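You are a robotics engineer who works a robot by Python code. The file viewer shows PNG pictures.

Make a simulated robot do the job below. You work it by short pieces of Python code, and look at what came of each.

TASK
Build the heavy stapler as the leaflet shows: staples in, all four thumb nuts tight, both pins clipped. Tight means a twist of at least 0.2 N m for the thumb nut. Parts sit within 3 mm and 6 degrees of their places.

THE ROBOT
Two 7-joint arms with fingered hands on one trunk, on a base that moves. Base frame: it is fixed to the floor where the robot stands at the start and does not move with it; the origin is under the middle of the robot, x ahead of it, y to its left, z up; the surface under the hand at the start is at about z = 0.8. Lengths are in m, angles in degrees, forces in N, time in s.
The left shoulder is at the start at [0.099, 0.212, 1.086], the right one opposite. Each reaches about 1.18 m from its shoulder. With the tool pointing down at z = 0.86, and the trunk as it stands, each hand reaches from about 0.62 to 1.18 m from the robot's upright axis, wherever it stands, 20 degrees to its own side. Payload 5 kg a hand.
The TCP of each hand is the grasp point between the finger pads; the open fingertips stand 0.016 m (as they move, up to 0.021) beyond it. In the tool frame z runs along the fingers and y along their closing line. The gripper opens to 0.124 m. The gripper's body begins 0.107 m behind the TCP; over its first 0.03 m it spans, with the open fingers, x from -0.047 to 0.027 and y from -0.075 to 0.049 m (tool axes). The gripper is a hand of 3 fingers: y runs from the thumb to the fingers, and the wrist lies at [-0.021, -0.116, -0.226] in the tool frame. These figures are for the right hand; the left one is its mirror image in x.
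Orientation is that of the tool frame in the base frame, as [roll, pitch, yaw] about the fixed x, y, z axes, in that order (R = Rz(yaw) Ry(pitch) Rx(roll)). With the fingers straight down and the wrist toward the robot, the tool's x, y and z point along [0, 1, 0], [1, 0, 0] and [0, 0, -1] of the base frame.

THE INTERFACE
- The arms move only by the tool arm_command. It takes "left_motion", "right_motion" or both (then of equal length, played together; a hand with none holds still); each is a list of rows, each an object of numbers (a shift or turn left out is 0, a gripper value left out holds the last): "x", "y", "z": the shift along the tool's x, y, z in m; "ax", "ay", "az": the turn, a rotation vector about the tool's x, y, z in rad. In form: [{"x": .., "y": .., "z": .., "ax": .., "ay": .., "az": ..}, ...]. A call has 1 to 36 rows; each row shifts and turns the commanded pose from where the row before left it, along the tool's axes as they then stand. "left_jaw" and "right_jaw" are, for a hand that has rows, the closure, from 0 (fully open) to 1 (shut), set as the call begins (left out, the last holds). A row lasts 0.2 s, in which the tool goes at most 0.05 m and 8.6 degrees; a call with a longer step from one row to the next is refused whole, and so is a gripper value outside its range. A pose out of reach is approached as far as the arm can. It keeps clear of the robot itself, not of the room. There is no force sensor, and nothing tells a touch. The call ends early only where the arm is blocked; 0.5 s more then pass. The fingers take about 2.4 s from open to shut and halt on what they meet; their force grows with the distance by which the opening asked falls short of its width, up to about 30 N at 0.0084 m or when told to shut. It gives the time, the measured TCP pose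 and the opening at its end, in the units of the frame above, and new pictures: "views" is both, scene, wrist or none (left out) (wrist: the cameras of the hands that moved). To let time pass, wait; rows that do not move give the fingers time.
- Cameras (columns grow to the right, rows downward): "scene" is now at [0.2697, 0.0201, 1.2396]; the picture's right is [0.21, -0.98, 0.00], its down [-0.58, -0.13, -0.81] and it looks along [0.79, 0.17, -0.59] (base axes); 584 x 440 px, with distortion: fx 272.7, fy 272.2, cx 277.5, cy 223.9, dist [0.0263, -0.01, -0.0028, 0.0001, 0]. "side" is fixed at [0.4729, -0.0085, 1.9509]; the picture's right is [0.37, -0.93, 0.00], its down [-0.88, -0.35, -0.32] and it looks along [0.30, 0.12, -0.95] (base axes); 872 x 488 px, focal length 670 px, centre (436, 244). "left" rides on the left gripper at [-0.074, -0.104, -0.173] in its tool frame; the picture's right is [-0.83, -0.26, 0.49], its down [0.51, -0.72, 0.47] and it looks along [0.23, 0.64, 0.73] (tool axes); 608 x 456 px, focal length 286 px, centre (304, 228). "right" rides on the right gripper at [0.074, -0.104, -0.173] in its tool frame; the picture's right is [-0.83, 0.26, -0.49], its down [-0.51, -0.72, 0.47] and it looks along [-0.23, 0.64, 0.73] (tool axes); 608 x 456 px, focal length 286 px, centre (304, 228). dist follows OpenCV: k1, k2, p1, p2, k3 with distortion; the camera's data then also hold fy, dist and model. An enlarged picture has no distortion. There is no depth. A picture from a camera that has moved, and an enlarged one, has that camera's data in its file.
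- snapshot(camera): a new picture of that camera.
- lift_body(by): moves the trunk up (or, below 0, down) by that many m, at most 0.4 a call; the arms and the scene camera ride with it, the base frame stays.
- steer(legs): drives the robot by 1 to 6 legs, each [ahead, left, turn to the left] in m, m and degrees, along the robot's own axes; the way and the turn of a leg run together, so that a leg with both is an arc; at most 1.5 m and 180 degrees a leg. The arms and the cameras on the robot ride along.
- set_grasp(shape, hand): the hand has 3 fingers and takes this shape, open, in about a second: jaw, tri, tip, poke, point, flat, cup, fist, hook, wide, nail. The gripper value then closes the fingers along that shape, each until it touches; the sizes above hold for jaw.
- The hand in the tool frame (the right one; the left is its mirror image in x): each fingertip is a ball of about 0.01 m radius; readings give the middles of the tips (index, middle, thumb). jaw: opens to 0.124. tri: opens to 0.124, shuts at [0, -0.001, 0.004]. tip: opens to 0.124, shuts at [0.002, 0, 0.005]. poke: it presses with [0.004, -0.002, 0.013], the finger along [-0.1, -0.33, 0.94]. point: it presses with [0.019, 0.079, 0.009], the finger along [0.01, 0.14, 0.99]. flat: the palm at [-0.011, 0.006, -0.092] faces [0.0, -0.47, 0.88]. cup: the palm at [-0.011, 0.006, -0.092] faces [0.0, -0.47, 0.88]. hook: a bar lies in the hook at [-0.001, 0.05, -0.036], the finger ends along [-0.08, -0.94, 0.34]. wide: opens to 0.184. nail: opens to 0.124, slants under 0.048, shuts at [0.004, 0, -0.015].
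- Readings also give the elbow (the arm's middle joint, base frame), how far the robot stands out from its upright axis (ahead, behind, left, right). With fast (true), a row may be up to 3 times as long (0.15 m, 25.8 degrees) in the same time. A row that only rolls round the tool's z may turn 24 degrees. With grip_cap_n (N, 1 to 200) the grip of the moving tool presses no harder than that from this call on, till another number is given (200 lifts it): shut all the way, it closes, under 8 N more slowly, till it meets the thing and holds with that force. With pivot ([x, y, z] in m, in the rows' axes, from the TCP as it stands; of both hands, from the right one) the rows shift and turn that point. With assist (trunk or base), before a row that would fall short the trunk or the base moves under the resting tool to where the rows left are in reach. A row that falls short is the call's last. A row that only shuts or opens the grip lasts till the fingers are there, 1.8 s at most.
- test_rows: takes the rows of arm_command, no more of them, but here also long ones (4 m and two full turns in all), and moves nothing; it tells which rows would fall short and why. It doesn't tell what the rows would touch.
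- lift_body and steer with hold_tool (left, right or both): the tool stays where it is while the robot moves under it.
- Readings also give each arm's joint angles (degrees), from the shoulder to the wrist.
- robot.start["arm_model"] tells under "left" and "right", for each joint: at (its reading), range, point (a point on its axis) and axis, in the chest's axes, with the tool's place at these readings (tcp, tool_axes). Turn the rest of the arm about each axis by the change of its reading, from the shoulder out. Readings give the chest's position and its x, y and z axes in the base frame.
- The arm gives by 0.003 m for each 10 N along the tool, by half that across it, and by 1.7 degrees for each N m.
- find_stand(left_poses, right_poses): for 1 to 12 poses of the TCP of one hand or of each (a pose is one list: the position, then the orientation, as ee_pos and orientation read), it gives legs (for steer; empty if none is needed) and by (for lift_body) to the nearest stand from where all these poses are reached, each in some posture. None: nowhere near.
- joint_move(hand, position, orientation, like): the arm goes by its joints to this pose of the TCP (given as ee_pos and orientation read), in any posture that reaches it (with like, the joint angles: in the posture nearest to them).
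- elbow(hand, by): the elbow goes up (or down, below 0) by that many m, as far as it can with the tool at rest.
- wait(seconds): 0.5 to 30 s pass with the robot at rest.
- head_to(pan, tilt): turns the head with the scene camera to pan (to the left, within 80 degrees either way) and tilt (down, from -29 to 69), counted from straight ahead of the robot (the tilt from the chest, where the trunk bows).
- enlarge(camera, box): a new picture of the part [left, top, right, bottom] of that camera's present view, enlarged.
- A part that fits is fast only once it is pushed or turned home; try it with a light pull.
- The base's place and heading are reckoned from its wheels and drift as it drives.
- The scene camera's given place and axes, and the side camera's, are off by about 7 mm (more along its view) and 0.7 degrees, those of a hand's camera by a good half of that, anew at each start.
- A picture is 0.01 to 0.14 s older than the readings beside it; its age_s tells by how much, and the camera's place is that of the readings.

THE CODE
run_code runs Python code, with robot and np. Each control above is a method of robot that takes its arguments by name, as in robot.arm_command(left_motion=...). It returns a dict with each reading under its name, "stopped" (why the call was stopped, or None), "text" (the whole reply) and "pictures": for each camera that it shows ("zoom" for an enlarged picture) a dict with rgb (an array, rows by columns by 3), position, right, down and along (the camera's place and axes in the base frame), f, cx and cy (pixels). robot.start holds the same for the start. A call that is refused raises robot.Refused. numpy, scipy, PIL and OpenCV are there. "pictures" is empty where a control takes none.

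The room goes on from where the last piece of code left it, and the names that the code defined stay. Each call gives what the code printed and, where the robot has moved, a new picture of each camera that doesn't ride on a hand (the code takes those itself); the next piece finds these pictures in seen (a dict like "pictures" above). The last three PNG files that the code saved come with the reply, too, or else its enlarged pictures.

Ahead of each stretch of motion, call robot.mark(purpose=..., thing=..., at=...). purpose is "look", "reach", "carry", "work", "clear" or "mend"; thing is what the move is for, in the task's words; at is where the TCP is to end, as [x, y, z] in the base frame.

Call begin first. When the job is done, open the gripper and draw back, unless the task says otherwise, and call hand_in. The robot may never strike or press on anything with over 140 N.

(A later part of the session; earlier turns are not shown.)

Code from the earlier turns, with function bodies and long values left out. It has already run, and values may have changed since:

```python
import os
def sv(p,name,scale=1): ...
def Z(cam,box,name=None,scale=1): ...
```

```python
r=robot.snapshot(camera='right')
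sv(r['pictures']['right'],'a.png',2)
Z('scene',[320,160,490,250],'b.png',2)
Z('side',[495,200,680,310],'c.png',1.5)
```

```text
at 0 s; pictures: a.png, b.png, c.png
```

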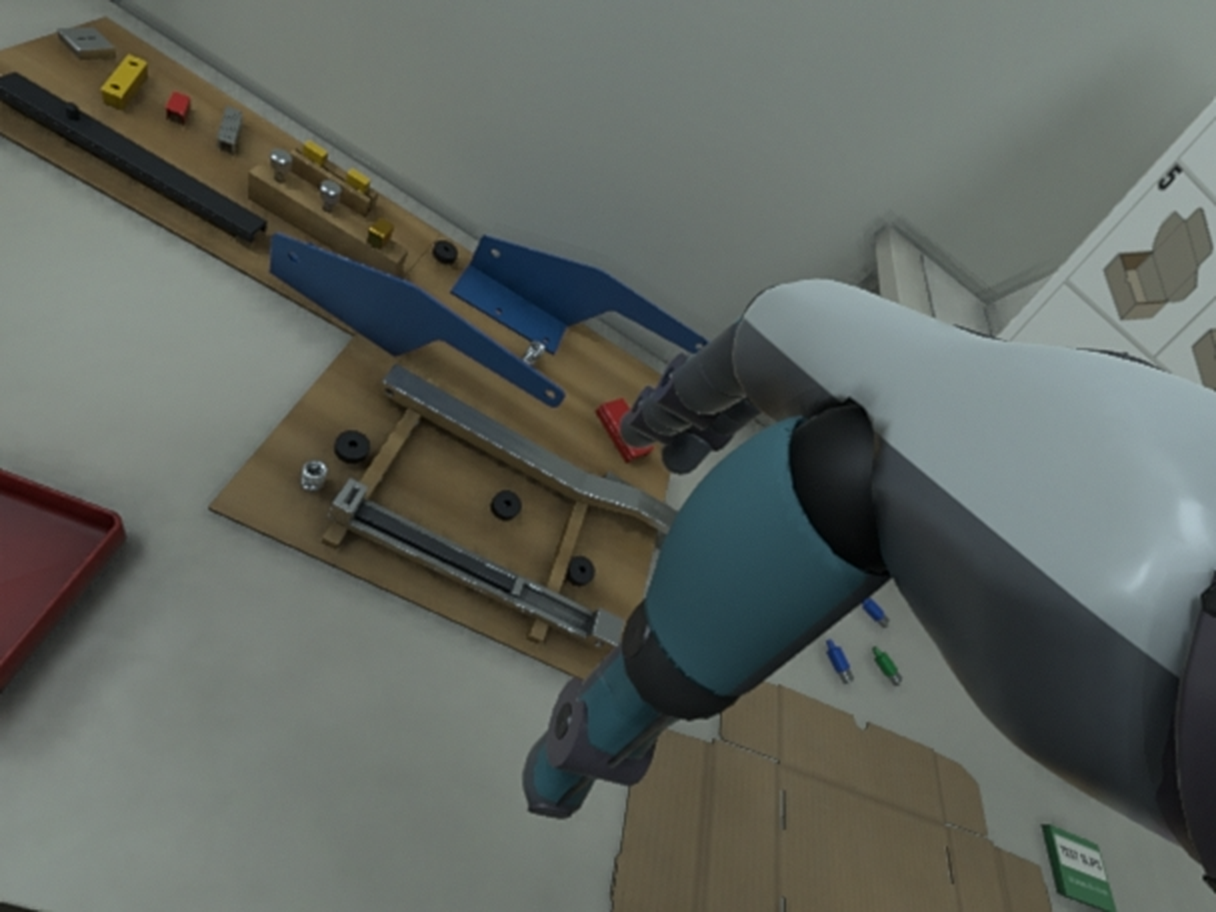

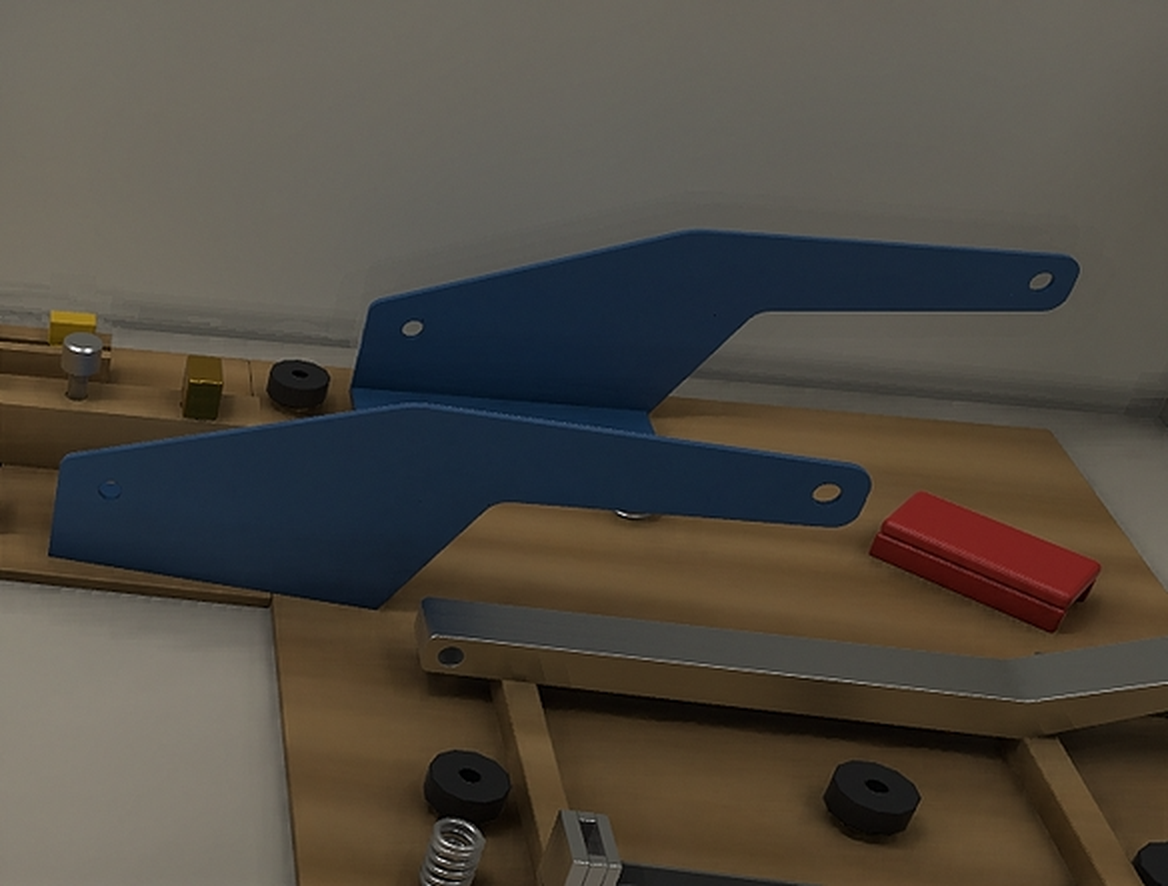

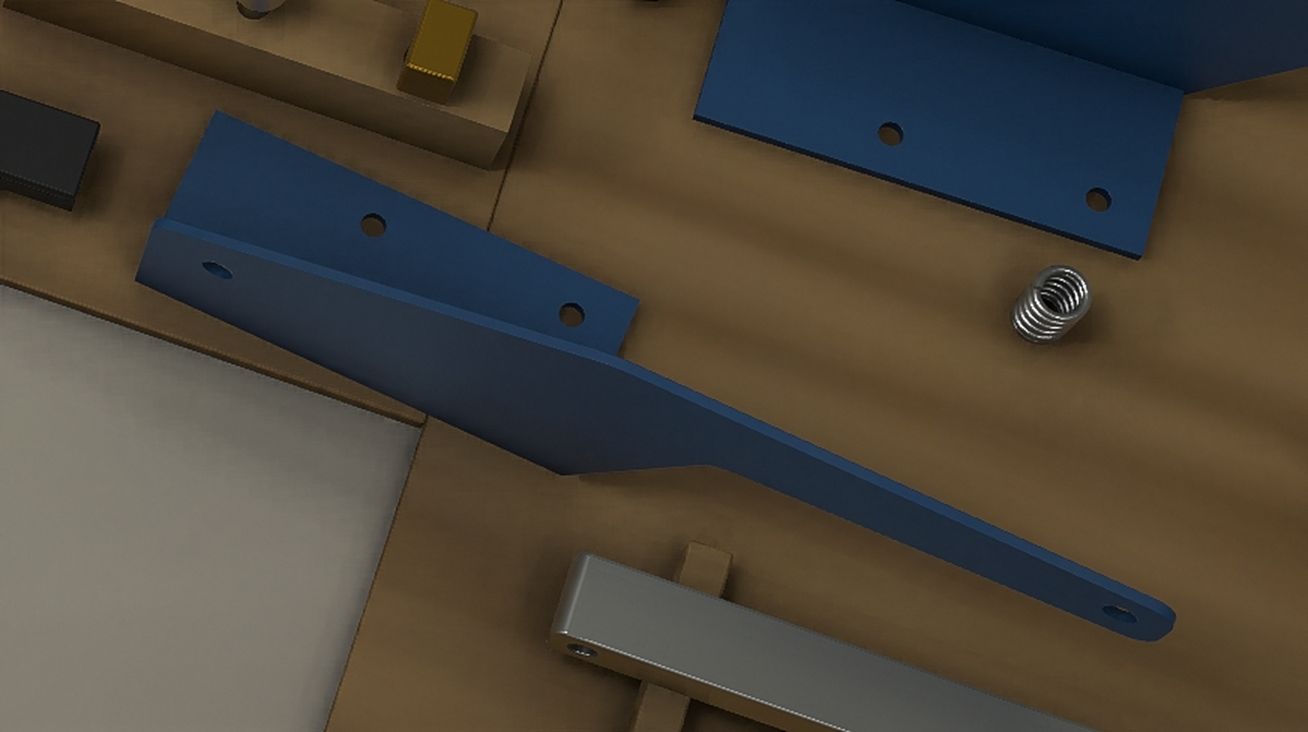

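```python
import time, cv2, pickle
from scipy.spatial.transform import Rotation as Rot
from scipy.optimize import least_squares
np.set_printoptions(precision=4,suppress=True,linewidth=150)
for k,p in robot.start['pictures'].items():
    print(k,{a:b for a,b in p.items() if a!='rgb'})
r=robot.snapshot(camera='left'); print({a:b for a,b in r['pictures']['left'].items() if a!='rgb'}); print(r.keys()); print(r['text'])
r=robot.enlarge(camera='left',box=[300,150,400,225]); print({a:b for a,b in r['pictures']['zoom'].items() if a!='rgb'}); print(r.keys())
print(os.listdir('.'))
print([m for m in dir(robot) if not m.startswith('_')])
import os; print(os.cpu_count())
```

```text
scene {'position': array([0.2697, 0.0201, 1.2396]), 'right': array([ 0.2136, -0.9769,  0.    ]), 'down': array([-0.5759, -0.1259, -0.8078]), 'along': array([ 0.7891,  0.1725, -0.5895]), 'f': 272.7, 'cx': 277.5, 'cy': 223.9, 'fy': 272.2, 'dist': array([ 0.0263, -0.01  , -0.0028,  0.0001,  0.    ]), 'model': 'radial', 'age_s': 0.02}
right {'position': array([ 0.5317, -0.2024,  1.2414]), 'right': array([ 0.2612, -0.8306,  0.4919]), 'down': array([-0.7222, -0.5062, -0.4714]), 'along': array([ 0.6405, -0.2321, -0.732 ]), 'f': 286.5, 'cx': 304.0, 'cy': 228.0, 'age_s': 0.021}
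left {'position': array([0.5701, 0.2037, 1.2569]), 'right': array([-0.261 , -0.8305, -0.4922]), 'down': array([-0.7223,  0.5063, -0.4712]), 'along': array([ 0.6405,  0.2325, -0.732 ]), 'f': 286.5, 'cx': 304.0, 'cy': 228.0, 'age_s': 0.032}
side {'position': array([ 0.4729, -0.0085,  1.9509]), 'right': array([ 0.3653, -0.9309,  0.    ]), 'down': array([-0.8812, -0.3458, -0.3224]), 'along': array([ 0.3001,  0.1178, -0.9466]), 'f': 670.4, 'cx': 436.0, 'cy': 244.0, 'age_s': 0.079}
{'position': array([0.5701, 0.2037, 1.2569]), 'right': array([-0.261 , -0.8305, -0.4922]), 'down': array([-0.7223,  0.5063, -0.4712]), 'along': array([ 0.6405,  0.2325, -0.732 ]), 'f': 286.5, 'cx': 304.0, 'cy': 228.0, 'age_s': 0.032}
dict_keys(['stopped', 'text', 'taken', 'pictures'])
taken
{'position': array([0.5701, 0.2037, 1.2569]), 'right': array([-0.261 , -0.8305, -0.4922]), 'down': array([-0.7223,  0.5063, -0.4712]), 'along': array([ 0.6405,  0.2325, -0.732 ]), 'f': 1741.7, 'cx': 24.3, 'cy': 474.2, 'age_s': 0.032}
dict_keys(['stopped', 'text', '6.08 times; it has an f, cx and cy of its own', 'pictures'])
['now.json', '.link', '.new', 'a.png', '.mark', 'c.png', '.shown', 'printed.txt', 'pics', 'b.png']
['Refused', 'start']
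2
at 0 s; pictures: 027_zoom.png
```

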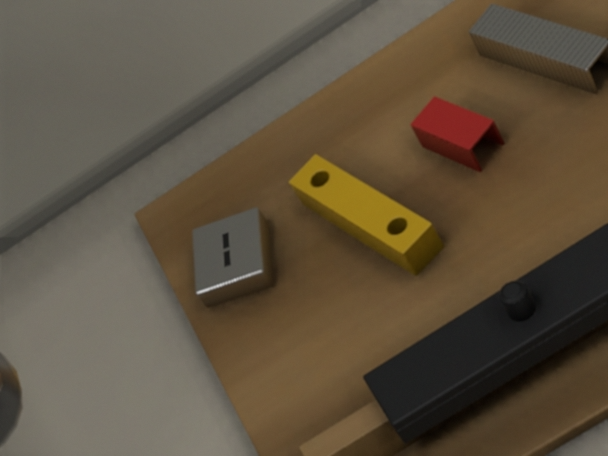

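```python
lib = r'''
import numpy as np, cv2, pickle, time
from PIL import Image, ImageDraw
from scipy.spatial.transform import Rotation as Rot
from scipy.optimize import least_squares
SIZE={'scene':(584,440),'side':(872,488),'left':(608,456),'right':(608,456)}
try: CAL
except NameError: CAL={c:np.zeros(6) for c in SIZE}
def A(*a): return np.array(a,float)
def unit(v): v=np.asarray(v,float); return v/np.linalg.norm(v)
def ortho(M):
    u,s,vt=np.linalg.svd(M); return u@vt
class Pic:
    def __init__(s,p,cam):
        s.cam=cam; s.rgb=np.asarray(p['rgb']).astype(np.uint8); s.p0=np.array(p['position'],float)
        s.R0=ortho(np.array([p['right'],p['down'],p['along']],float).T); s.f=p['f']; s.cx=p['cx']; s.cy=p['cy']
        s.adj=np.zeros(6)
    def pose(s,cal=None):
        c=(CAL[s.cam] if cal is None else cal)+s.adj
        return s.p0+s.R0@c[:3], s.R0@Rot.from_rotvec(c[3:]).as_matrix()
    def proj(s,P,cal=None):
        p,R=s.pose(cal); q=(np.asarray(P,float)-p)@R
        return np.stack([s.f*q[...,0]/q[...,2]+s.cx,s.f*q[...,1]/q[...,2]+s.cy],-1)
    def ray(s,uv,cal=None):
        p,R=s.pose(cal); return p,unit(R@A((uv[0]-s.cx)/s.f,(uv[1]-s.cy)/s.f,1))
    def atz(s,uv,z):
        p,d=s.ray(uv); return p+d*(z-p[2])/d[2]
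    def plane(s,uv,P0,n):
        p,d=s.ray(uv); return p+d*(np.dot(P0-p,n)/np.dot(d,n))
    def crop(s,u,v,w,h,k=1.0):
        import copy
        o=copy.copy(s); x0=u-w/2/k; y0=v-h/2/k
        M=np.array([[k,0,-x0*k+0.5*k-0.5],[0,k,-y0*k+0.5*k-0.5]])
        src=s.rgb
        if k<0.8: src=cv2.GaussianBlur(src,(0,0),0.4/k)
        o.rgb=cv2.warpAffine(src,M,(int(w),int(h)),flags=cv2.INTER_CUBIC)
        o.f=s.f*k; o.cx=(s.cx-x0)*k; o.cy=(s.cy-y0)*k; return o
    def around(s,P,mm,w=600,h=None):
        h=h or w
        p,R=s.pose(); d=((np.asarray(P)-p)@R)[2]; u,v=s.proj(P)
        return s.crop(u,v,w,h,w/(mm*1e-3*s.f/d))
def tri(*obs):
    M=np.zeros((3,3)); b=np.zeros(3); rays=[]
    for pic,uv in obs:
        p,d=pic.ray(uv); Q=np.eye(3)-np.outer(d,d); M+=Q; b+=Q@p; rays.append((p,Q))
    X=np.linalg.solve(M,b)
    return X,[round(1e3*float(np.linalg.norm(Q@(X-p))),2) for p,Q in rays]
def enl(cam,box):
    r=robot.enlarge(camera=cam,box=[int(round(b)) for b in box]); return Pic(r['pictures']['zoom'],cam)
def snap(cam):
    r=robot.snapshot(camera=cam); return Pic(r['pictures'][cam],cam)
def mosaic(cam,box,z=6):
    W,H=SIZE[cam]; tw,th=W/z,H/z
    l,t,r_,b=box; l=max(l,0);t=max(t,0);r_=min(r_,W);b=min(b,H)
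    nx=max(1,int(np.ceil((r_-l-tw)/(tw*0.85)))+1); ny=max(1,int(np.ceil((b-t-th)/(th*0.85)))+1)
    xs=np.linspace(l,r_-tw,nx) if nx>1 else [min(max((l+r_-tw)/2,0),W-tw)]
    ys=np.linspace(t,b-th,ny) if ny>1 else [min(max((t+b-th)/2,0),H-th)]
    tiles=[enl(cam,[x,y,min(W,x+tw),min(H,y+th)]) for y in ys for x in xs]
    if len(tiles)==1: return tiles[0]
    f=np.median([q.f for q in tiles])
    ex=[((-q.cx)/q.f*f,(-q.cy)/q.f*f,(q.rgb.shape[1]-q.cx)/q.f*f,(q.rgb.shape[0]-q.cy)/q.f*f) for q in tiles]
    ex=np.array(ex); x0,y0=ex[:,0].min(),ex[:,1].min(); w=int(ex[:,2].max()-x0); h=int(ex[:,3].max()-y0)
    acc=np.zeros((h,w,3),np.float32); wt=np.zeros((h,w),np.float32)+1e-6
    for q in tiles:
        k=f/q.f; M=np.array([[k,0,(0.5-q.cx)*k-x0-0.5],[0,k,(0.5-q.cy)*k-y0-0.5]])
        hh,ww=q.rgb.shape[:2]
        m=np.minimum.outer(np.minimum(np.arange(hh),np.arange(hh)[::-1]),np.minimum(np.arange(ww),np.arange(ww)[::-1])).astype(np.float32)
        m=cv2.warpAffine(np.clip(m-1,0,30),M,(w,h))
        acc+=cv2.warpAffine(q.rgb,M,(w,h),flags=cv2.INTER_CUBIC).astype(np.float32)*m[...,None]; wt+=m
    o=tiles[0]; o.rgb=np.clip(acc/wt[...,None],0,255).astype(np.uint8); o.f=f; o.cx=-x0; o.cy=-y0
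    return o
def draw(pic,lines=(),pts=(),gamma=0.7,grid=100,label=None):
    im=(255*(pic.rgb/255.)**gamma).astype(np.uint8).copy(); h,w=im.shape[:2]
    cols=[(0,255,0),(255,0,255),(0,255,255),(255,128,0)]
    for i,L in enumerate(lines):
        col=cols[0]
        if isinstance(L,tuple): L,ci=L; col=cols[ci%4]
        uv=pic.proj(np.asarray(L))-0.5
        if np.abs(uv).max()<2e4: cv2.polylines(im,[np.round(uv*16).astype(np.int32)],False,col,1,cv2.LINE_AA,4)
    for P in pts:
        u,v=pic.proj(P)-0.5
        if abs(u)<2e4 and abs(v)<2e4: cv2.drawMarker(im,(int(round(u)),int(round(v))),(255,0,255),cv2.MARKER_CROSS,9,1)
    if label: cv2.putText(im,label,(5,h-8),cv2.FONT_HERSHEY_SIMPLEX,0.5,(255,255,255),1,cv2.LINE_AA)
    return im
def show(name,pics,lines=(),pts=(),gamma=0.7,cols=None,labels=None):
    global SH
    if not isinstance(pics,(list,tuple)): pics=[pics]
    cols=cols or len(pics); w=max(p.rgb.shape[1] for p in pics); h=max(p.rgb.shape[0] for p in pics)
    rows=(len(pics)+cols-1)//cols; im=np.zeros((rows*h,cols*w,3),np.uint8); lay=[]
    for i,p in enumerate(pics):
        d=draw(p,lines,pts,gamma,label=(labels[i] if labels else None)); x,y=(i%cols)*w,(i//cols)*h
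        im[y:y+d.shape[0],x:x+d.shape[1]]=d; lay.append((p,x,y,w,h))
    Image.fromarray(im).save(name+'.png'); SH[name]=lay
try: SH
except NameError: SH={}
def pk(name,u,v):
    for p,x,y,w,h in SH[name]:
        if x<=u<x+w and y<=v<y+h: return p,A(u-x,v-y)
def circ(c,r,n=(0,0,1),k=32):
    n=unit(n); a=unit(np.cross(n,A(0.3,0.5,0.81) if abs(n[2])<0.9 else A(1,0,0))); b=np.cross(n,a); t=np.linspace(0,2*np.pi,k+1)
    return np.asarray(c)+r*(np.outer(np.cos(t),a)+np.outer(np.sin(t),b))
def Rz(d): return Rot.from_euler('z',d,degrees=True).as_matrix()
def Ry(d): return Rot.from_euler('y',d,degrees=True).as_matrix()
def Rx(d): return Rot.from_euler('x',d,degrees=True).as_matrix()
def rectify(pic,c,z,mm,w=600,h=None,yaw=0):
    """top view on plane z; image up = +x (turned by yaw), right = -y"""
    import copy
    h=h or w; s=mm*1e-3/w; R=Rz(yaw); D=100.
    o=copy.copy(pic); o.cam='virt'; o.adj=np.zeros(6); o.p0=A(c[0],c[1],z+D); o.R0=np.array([R@A(0,-1,0),R@A(-1,0,0),A(0,0,-1)]).T; o.f=D/s; o.cx=w/2; o.cy=h/2
    U,V=np.meshgrid(np.arange(w)+.5-w/2,np.arange(h)+.5-h/2)
    P=A(c[0],c[1],z)+U[...,None]*s*o.R0[:,0]+V[...,None]*s*o.R0[:,1]
    uv=(pic.proj(P)-0.5).astype(np.float32); o.rgb=cv2.remap(pic.rgb,uv[...,0],uv[...,1],cv2.INTER_CUBIC); return o
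CAL.setdefault('virt',np.zeros(6))
'''
open('mylib.py','w').write(lib); exec(lib)
t=time.time()
M0={}
M0['side']=mosaic('side',[150,105,790,420]); print(time.time()-t)
M0['scene']=mosaic('scene',[30,165,560,360]); print(time.time()-t)
show('a',M0['side'].crop(M0['side'].rgb.shape[1]/2,M0['side'].rgb.shape[0]/2,1280,640,1/3))
print(M0['side'].rgb.shape,M0['scene'].rgb.shape)
```

```text
36.882269859313965
53.38081741333008
(1895, 3858, 3) (1190, 3176, 3)
at 0 s; pictures: a.png
```

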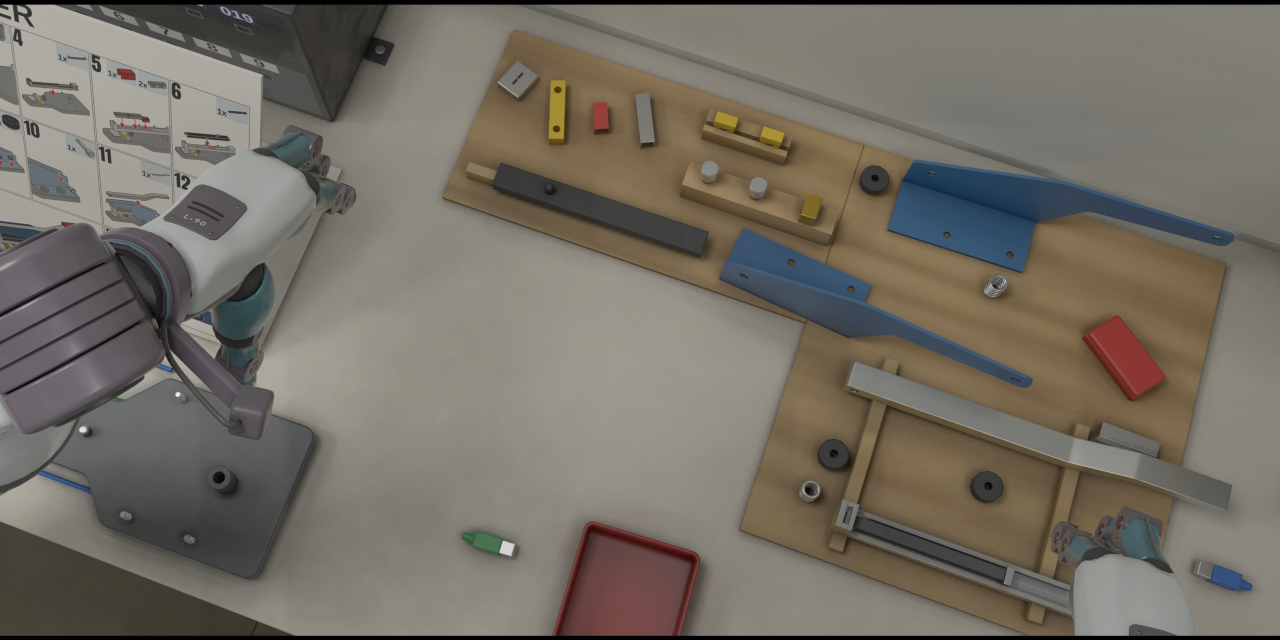

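```python
t=time.time()
M0['left']=mosaic('left',[300,0,608,456]); print(time.time()-t)
M0['right']=mosaic('right',[0,0,400,420]); print(time.time()-t)
pickle.dump({k:v.__dict__ for k,v in M0.items()},open('M0.pkl','wb'))
for n,k in zip('abc',['scene','left','right']):
    p=M0[k]; h,w=p.rgb.shape[:2]; show(n,p.crop(w/2,h/2,int(w/2.5),int(h/2.5),1/2.5))
```

```text
22.3112530708313
48.188552141189575
at 0 s; pictures: a.png, b.png, c.png
```

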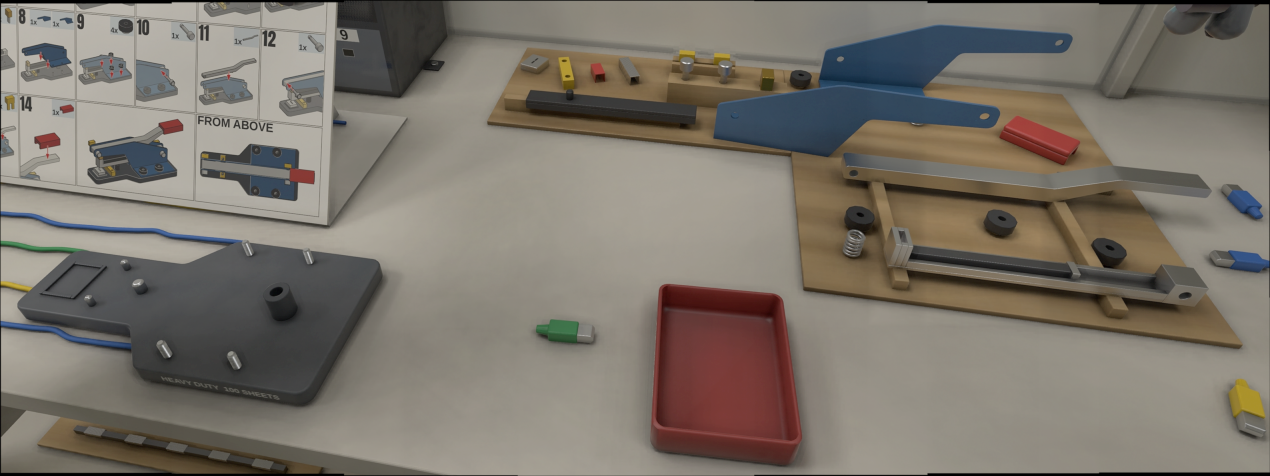

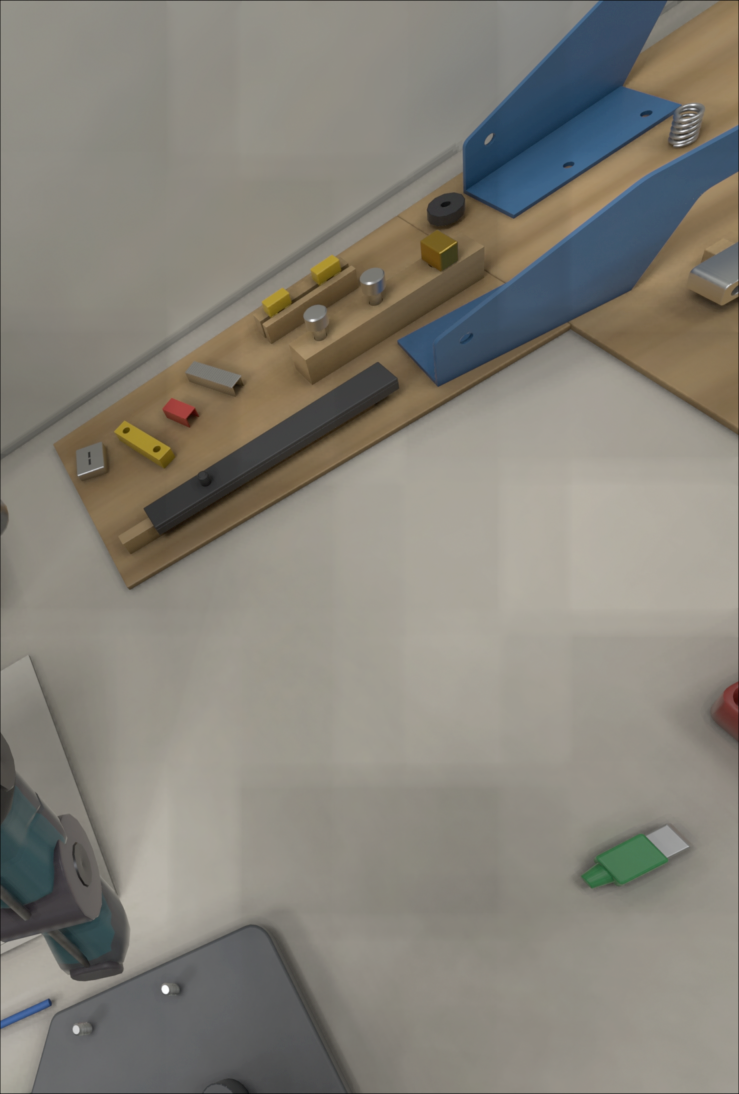

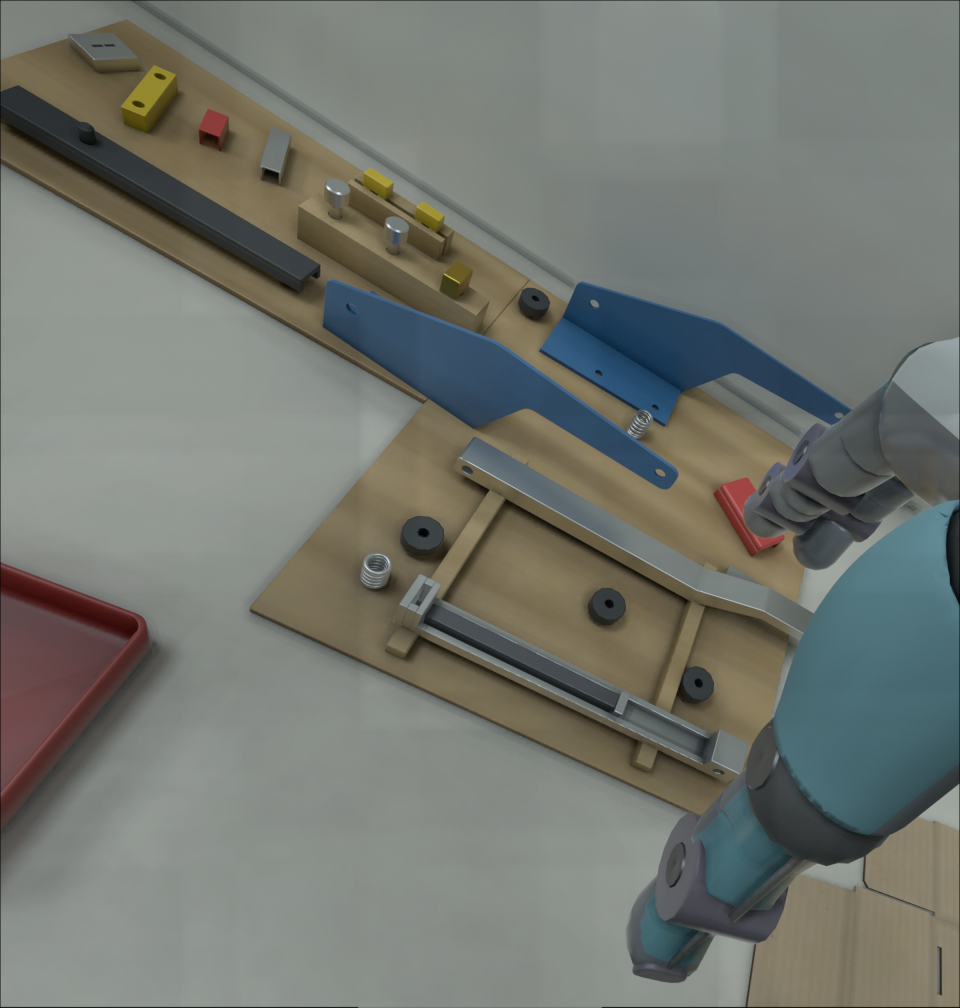

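```python
V={}
p=M0['side']; V['side']=p.crop(p.rgb.shape[1]/2,p.rgb.shape[0]/2,1280,640,1/3)
for k in ['scene','left','right']:
    p=M0[k]; h,w=p.rgb.shape[:2]; V[k]=p.crop(w/2,h/2,int(w/2.5),int(h/2.5),1/2.5)
rough={
'barF':dict(side=(558,89.5),scene=(566,62),left=(126,430),right=(160,76)),
'barN':dict(side=(556.5,129),scene=(568,77),left=(157,449),right=(138,104)),
'nutA':dict(side=(875,179),scene=(801,75),left=(446,204),right=(535,298)),
'nutB':dict(side=(834,453),scene=(860,214),right=(423,533)),
'nutC':dict(side=(987,486),scene=(1001,218),right=(609,604)),
'nutD':dict(scene=(1108,247),right=(698,683)),
'fl1':dict(side=(947,235),left=(568,164),right=(598,372)),
'fl2':dict(side=(1009,254),left=(646,113),right=(656,407)),
'b1c':dict(side=(443,197),scene=(488,124),left=(128,585)),
'b1f':dict(side=(514,30),scene=(527,48),left=(55,445),right=(127,20)),
'b2c':dict(side=(740,528),scene=(804,285),right=(250,607)),
'b2f':dict(side=(1226,263),scene=(1065,95)),
'studFF':dict(side=(179,396),scene=(246,243),left=(77,1028)),
'studFR':dict(scene=(307,252),left=(166,989)),
'post':dict(side=(219,478),scene=(277,292)),
'plug':dict(side=(516,545),scene=(592,326),left=(668,825)),
}
OBS={n:[(V[c],A(*uv)) for c,uv in d.items()] for n,d in rough.items()}
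lib2=r'''
def bundle(OBS,cams=('scene','side','left','right'),extra=None,sig=0.0003,verbose=True):
    names=list(OBS); X0=np.array([tri(*OBS[n])[0] for n in names])
    pri={'scene':(0.005,0.007),'side':(0.005,0.007),'left':(0.0025,0.004),'right':(0.0025,0.004)}
    def res(x):
        cal={c:x[6*i:6*i+6] for i,c in enumerate(cams)}; X=x[6*len(cams):].reshape(-1,3); out=[]
        for n,P in zip(names,X):
            for pic,uv in OBS[n]:
                c=cal.get(pic.cam); p,R=pic.pose(c); d=((P-p)@R)[2]
                out+=list((pic.proj(P,c)-uv)/pic.f*d/sig)
        for c in cams: out+=list(cal[c][:3]/pri[c][0])+list(cal[c][3:]/pri[c][1])
        if extra: out+=list(extra(dict(zip(names,X)),cal))
        return np.array(out)
    s=least_squares(res,np.r_[np.concatenate([CAL[c] for c in cams]),X0.ravel()],loss='soft_l1',f_scale=2,x_scale=1e-3)
    for i,c in enumerate(cams): CAL[c]=s.x[6*i:6*i+6].copy()
    PT={}
    for n in names:
        PT[n],e=tri(*OBS[n])
        if verbose: print(n,PT[n],e)
    for c in cams: print(c,CAL[c][:3]*1e3,np.degrees(CAL[c][3:]))
    return PT
'''
open('mylib2.py','w').write(lib2); exec(lib2)
PT=bundle(OBS,sig=0.0005)
def feat(names,name,mm=20,w=200,M=M0,cams=('side','scene','left','right')):
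    pics=[M[c].around(PT[n],mm,w) for c in cams for n in names]
    show(name,pics,cols=len(names),pts=[PT[n] for n in names],labels=[n+' '+c for c in cams for n in names])
nn=list(rough)
feat(nn[:6],'a');feat(nn[6:12],'b');feat(nn[12:],'c')
```

```text
barF [1.0105 0.2108 0.8126] [0.36, 1.43, 0.54, 0.6]
barN [0.9719 0.1973 0.813 ] [0.05, 0.02, 0.16, 0.13]
nutA [ 1.0314 -0.0927  0.8158] [0.61, 0.36, 0.14, 0.22]
nutB [ 0.775  -0.1367  0.8152] [0.12, 0.16, 0.26]
nutC [ 0.796  -0.2665  0.8154] [0.28, 0.3, 0.42]
nutD [ 0.7754 -0.3505  0.8143] [0.22, 0.22]
fl1 [ 1.0077 -0.171   0.805 ] [0.82, 0.27, 0.75]
fl2 [ 1.0109 -0.2298  0.8042] [0.18, 0.15, 0.04]
b1c [0.8773 0.2728 0.7945] [0.61, 0.84, 1.41]
b1f [1.0603 0.2773 0.7987] [0.53, 1.61, 1.17, 0.56]
b2c [ 0.6883 -0.084   0.7993] [0.33, 0.09, 0.25]
b2f [ 1.078  -0.4184  0.7983] [0.76, 0.76]
studFF [0.6131 0.4033 0.8262] [0.13, 0.15, 0.02]
studFR [0.6149 0.3455 0.825 ] [0.17, 0.17]
post [0.5615 0.337  0.835 ] [0.24, 0.24]
plug [0.6044 0.0884 0.8031] [0.13, 0.19, 0.31]
scene [ 4.8597  0.5071 -7.0761] [-0.2268  0.2815  0.4413]
side [-0.3107 -3.1689  0.9342] [-0.1066  0.2563 -0.1196]
left [ 0.0196 -0.3339 -2.7398] [ 0.0593 -0.5508 -0.0969]
right [-2.6343 -0.752   2.9987] [-0.2588  0.2456 -0.0091]
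at 0 s; pictures: a.png, b.png, c.png
```

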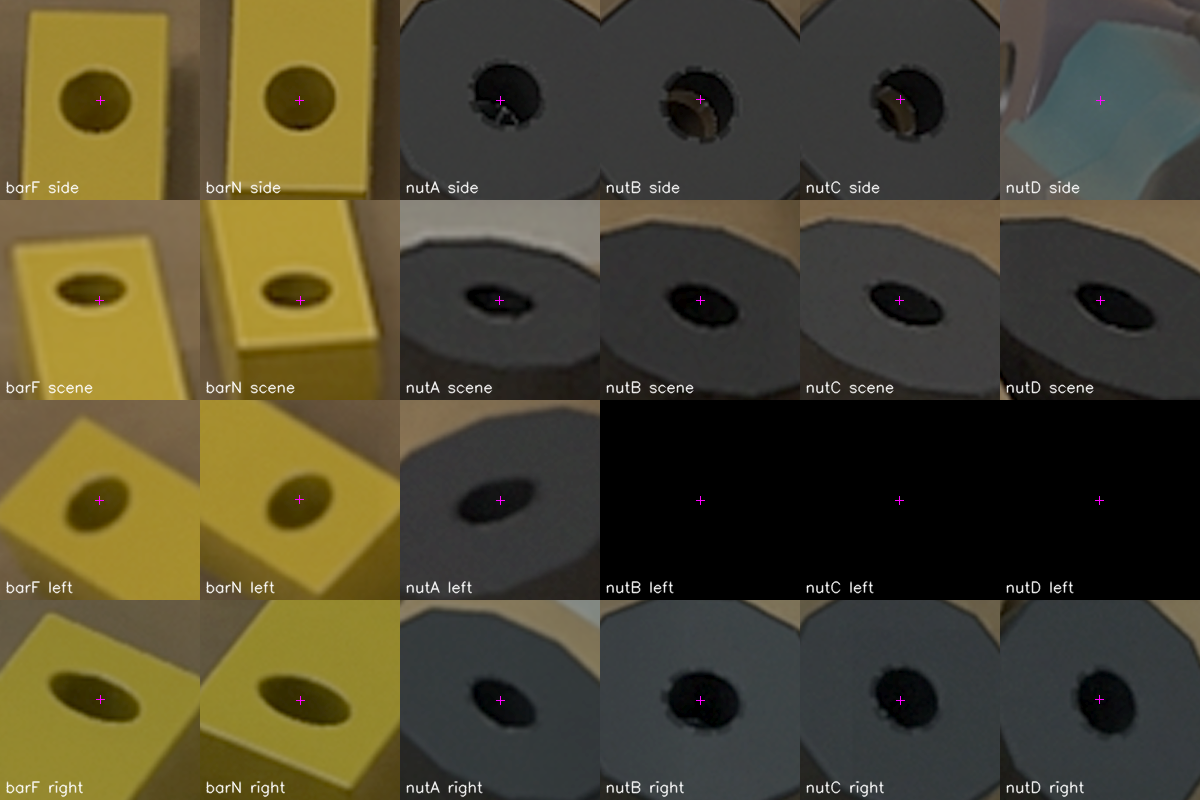

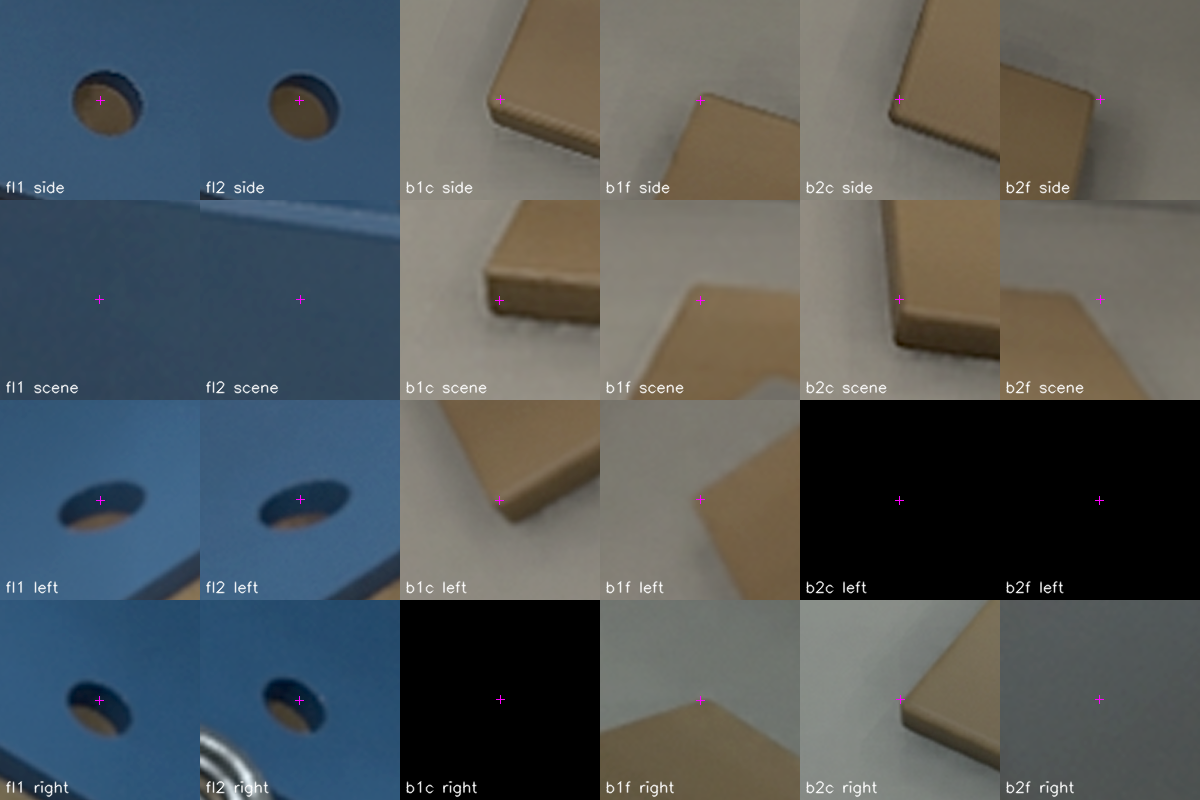

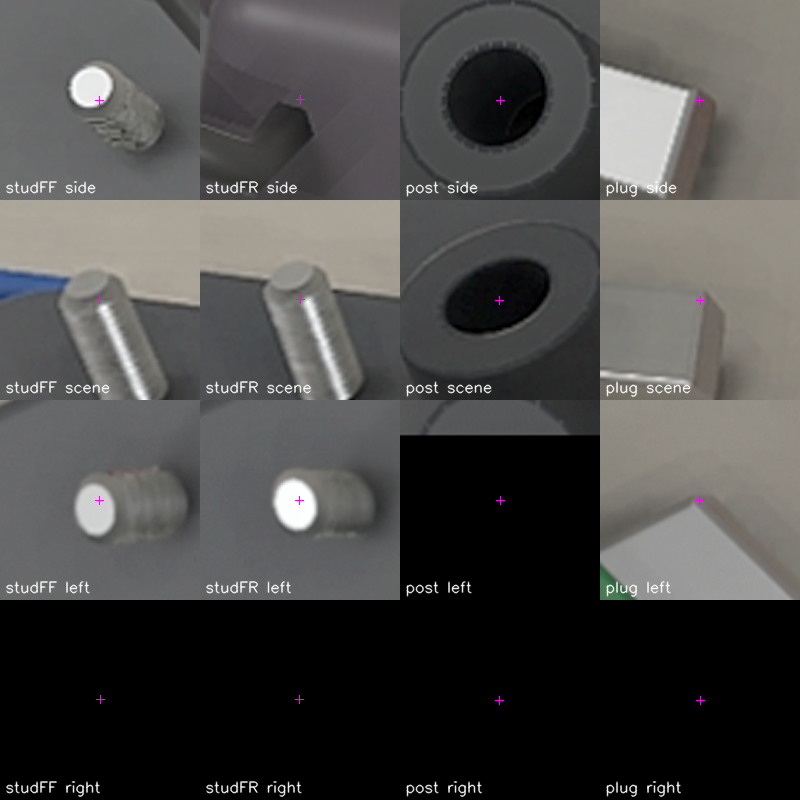

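```python
OBS={
'barF':[pk('a',95,101),pk('a',91,290),pk('a',97,504),pk('a',94.5,698)],
'barN':[pk('a',300,98),pk('a',296.5,291),pk('a',300,501.5),pk('a',304.5,701)],
'nutA':[pk('a',507,95),pk('a',499.5,301),pk('a',496.5,500),pk('a',504,703)],
'nutB':[pk('a',700,105),pk('a',704,305),pk('a',704,700.5)],
'nutC':[pk('a',910,104),pk('a',906.5,303),pk('a',907,697)],
'nutD':[pk('a',1115,306.5),pk('a',1107,702)],
'fl1':[pk('b',107,103),pk('b',102,506),pk('b',99.5,709)],
'fl2':[pk('b',304,106.5),pk('b',305,504.5),pk('b',294.5,707)],
'studFF':[pk('c',91,87),pk('c',90,283),pk('c',95,509.5)],
'studFR':[pk('c',293,276),pk('c',296,503.5)],
'post':[pk('c',497,97),pk('c',498,296)],
'plug':[pk('c',689,90),pk('c',704,290),pk('c',696,502)],
}
PT=bundle(OBS,sig=0.00015)
rough2={'studNF':dict(side=(123,515),scene=(161,343)),'studNR':dict(side=(187,539),scene=(232,353)),'sprpin':dict(side=(83,430),scene=(138,282)),
'pin1':dict(side=(709,169),scene=(687,60),left=(315,315)),'pin2':dict(side=(758,185),scene=(726,63),left=(372,277)),'fh1':dict(side=(1217,236),scene=(1059,42)),
'fh2':dict(side=(1015,379),scene=(987,116),right=(660,473)),'fh3':dict(side=(931,172),scene=(841,59),left=(488,138)),'fh4':dict(side=(743,275),scene=(735,116),left=(467,337)),
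'levh':dict(side=(852,390),scene=(853,173),right=(467,470)),'magh':dict(scene=(1185,295),right=(718,773)),'cpeg':dict(side=(549,186),scene=(570,91),left=(204,475))}
for n,d in rough2.items(): PT[n]=tri(*[(V[c],A(*uv)) for c,uv in d.items()])[0]
nn=list(rough2); feat(nn[:6],'a'); feat(nn[6:],'b')
```

```text
barF [1.0095 0.2112 0.8133] [0.02, 0.01, 0.02, 0.03]
barN [0.9716 0.1974 0.8133] [0.03, 0.02, 0.04, 0.02]
nutA [ 1.0328 -0.0929  0.8149] [0.05, 0.1, 0.07, 0.05]
nutB [ 0.7754 -0.1372  0.814 ] [0.1, 0.11, 0.01]
nutC [ 0.7972 -0.2678  0.8143] [0.07, 0.07, 0.02]
nutD [ 0.7757 -0.3524  0.8137] [0.02, 0.02]
fl1 [ 1.0087 -0.1716  0.8035] [0.03, 0.02, 0.0]
fl2 [ 1.0112 -0.2301  0.8033] [0.08, 0.06, 0.07]
studFF [0.6132 0.4038 0.8266] [0.03, 0.09, 0.07]
studFR [0.6153 0.3456 0.8264] [0.08, 0.08]
post [0.5611 0.3366 0.8346] [0.1, 0.1]
plug [0.605  0.0888 0.8029] [0.14, 0.16, 0.02]
scene [ 1.9583  1.6819 -6.1527] [-0.189   0.4987  0.3073]
side [ 3.0186 -2.868   1.3753] [-0.1007  0.1077 -0.2348]
left [-0.9206 -1.0037 -1.5871] [ 0.008  -0.4428 -0.1135]
right [-2.3547  0.3249  1.6595] [-0.1718  0.2882 -0.0448]
at 0 s; pictures: a.png, b.png
```

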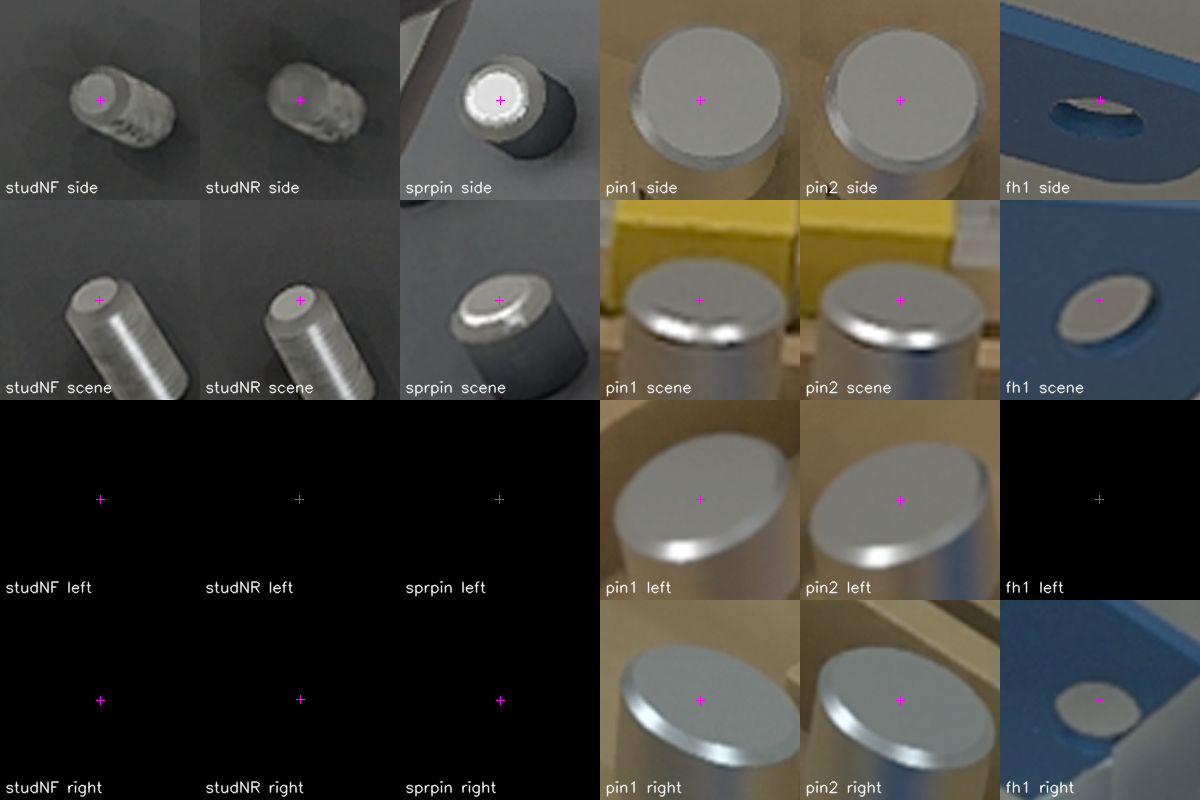

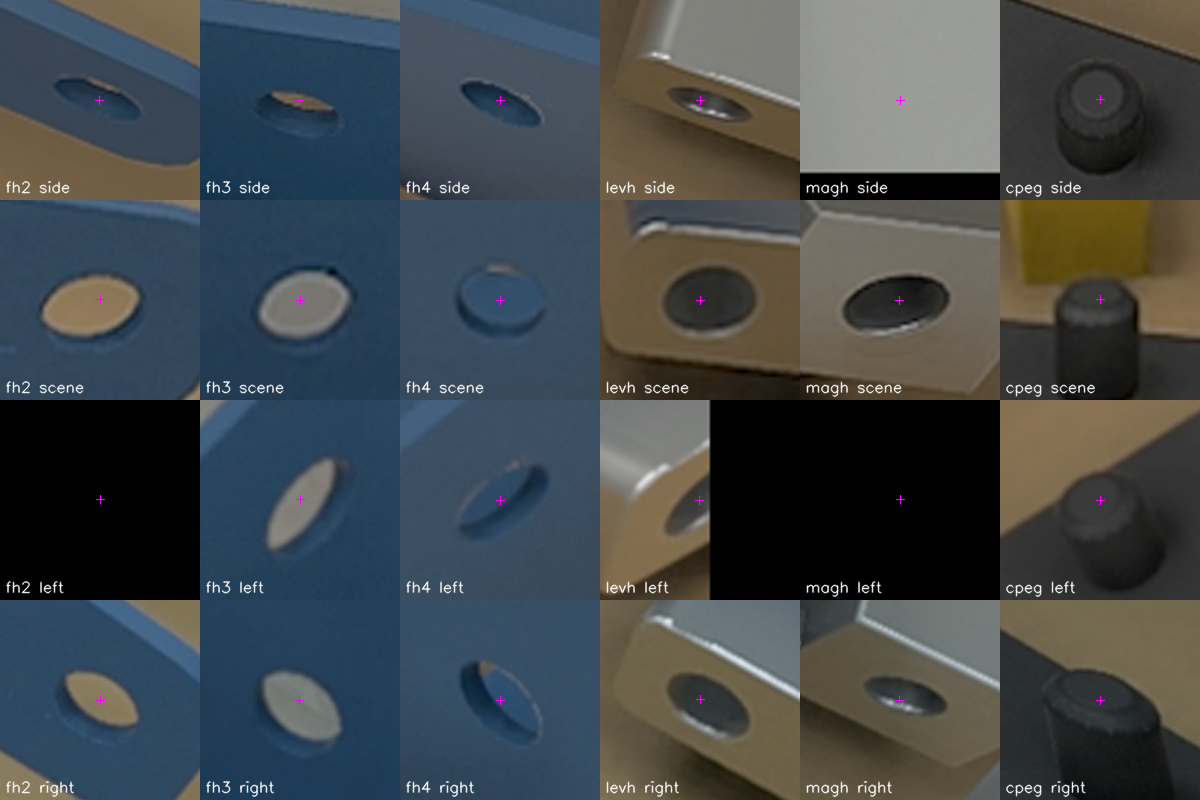

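```python
OBS.update({
'studNF':[pk('a',93,93),pk('a',94,294.5)],
'studNR':[pk('a',294,85),pk('a',293,303)],
'sprpin':[pk('a',497,96),pk('a',497,296)],
'pin1':[pk('a',711,92),pk('a',705,289),pk('a',700,490),pk('a',711,697)],
'pin2':[pk('a',907,94),pk('a',904,294),pk('a',899,498),pk('a',906,699)],
'fh1':[pk('a',1097,118),pk('a',1103,315),pk('a',1092,717)],
'fh2':[pk('b',97,99),pk('b',90,313),pk('b',97,707)],
'fh3':[pk('b',299,112),pk('b',303,313),pk('b',309,511),pk('b',298,715)],
'fh4':[pk('b',502,103),pk('b',500,302),pk('b',504,502),pk('b',502,703)],
'levh':[pk('b',711,104),pk('b',710,301),pk('b',709,706)],
'magh':[pk('b',896,304),pk('b',906,696)],
'cpeg':[pk('b',1097,94),pk('b',1097,291),pk('b',1100,499),pk('b',1098,690)],
})
def lev(X,cal):
    o=[]
    for g in (['nutA','nutB','nutC','nutD'],['studFF','studFR','studNF','studNR'],['barF','barN'],['fl1','fl2']):
        z=np.array([X[n][2] for n in g]); o+=list((z-z.mean())/0.0001)
    return o
PT=bundle(OBS,sig=0.0001,extra=lev)
c=A(0.56,0.42,0)
show('a',[rectify(M0['scene'],c,0.8106,320,1280,760)])
show('b',[rectify(M0['side'],c,0.8106,320,1280,760)])
```

```text
barF [1.0059 0.2095 0.8129] [0.04, 0.07, 0.09, 0.02]
barN [0.9682 0.1957 0.8129] [0.03, 0.07, 0.07, 0.03]
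nutA [ 1.0293 -0.0937  0.8147] [0.11, 0.17, 0.08, 0.11]
nutB [ 0.7728 -0.1378  0.8145] [0.07, 0.04, 0.04]
nutC [ 0.7945 -0.2681  0.8149] [0.06, 0.03, 0.03]
nutD [ 0.773  -0.3524  0.8145] [0.04, 0.04]
fl1 [ 1.0051 -0.1721  0.8037] [0.04, 0.02, 0.03]
fl2 [ 1.0076 -0.2304  0.8036] [0.09, 0.07, 0.09]
studFF [0.6113 0.4018 0.8268] [0.12, 0.13, 0.15]
studFR [0.6134 0.3439 0.8265] [0.05, 0.05]
post [0.5593 0.3348 0.835 ] [0.04, 0.04]
plug [0.6029 0.0875 0.8037] [0.26, 0.21, 0.07]
studNF [0.5029 0.3983 0.8268] [0.05, 0.05]
studNR [0.5055 0.3405 0.8261] [0.14, 0.14]
sprpin [0.5547 0.4648 0.8219] [0.01, 0.01]
pin1 [0.9643 0.048  0.8558] [0.16, 0.2, 0.05, 0.16]
pin2 [0.9656 0.0028 0.8557] [0.14, 0.2, 0.21, 0.13]
fh1 [ 1.0533 -0.376   0.8779] [0.13, 0.03, 0.1]
fh2 [ 0.8701 -0.2505  0.8779] [0.09, 0.07, 0.14]
fh3 [ 1.0431 -0.1384  0.8343] [0.11, 0.05, 0.02, 0.09]
fh4 [ 0.8885 -0.0134  0.8346] [0.02, 0.12, 0.06, 0.05]
levh [ 0.8304 -0.1364  0.8191] [0.09, 0.02, 0.09]
magh [ 0.7161 -0.3835  0.8224] [0.03, 0.03]
cpeg [0.9048 0.1774 0.8327] [0.24, 0.07, 0.36, 0.12]
scene [ 2.4943  0.9871 -6.5531] [-0.3888  0.5236  0.2835]
side [ 2.3549 -6.6629  3.9501] [-0.4253  0.1491 -0.2321]
left [-0.3909 -1.2648 -1.6589] [-0.1557 -0.2195 -0.1099]
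right [-2.7517  0.685   0.8354] [-0.3333  0.2803 -0.1395]
at 0 s; pictures: a.png, b.png
```

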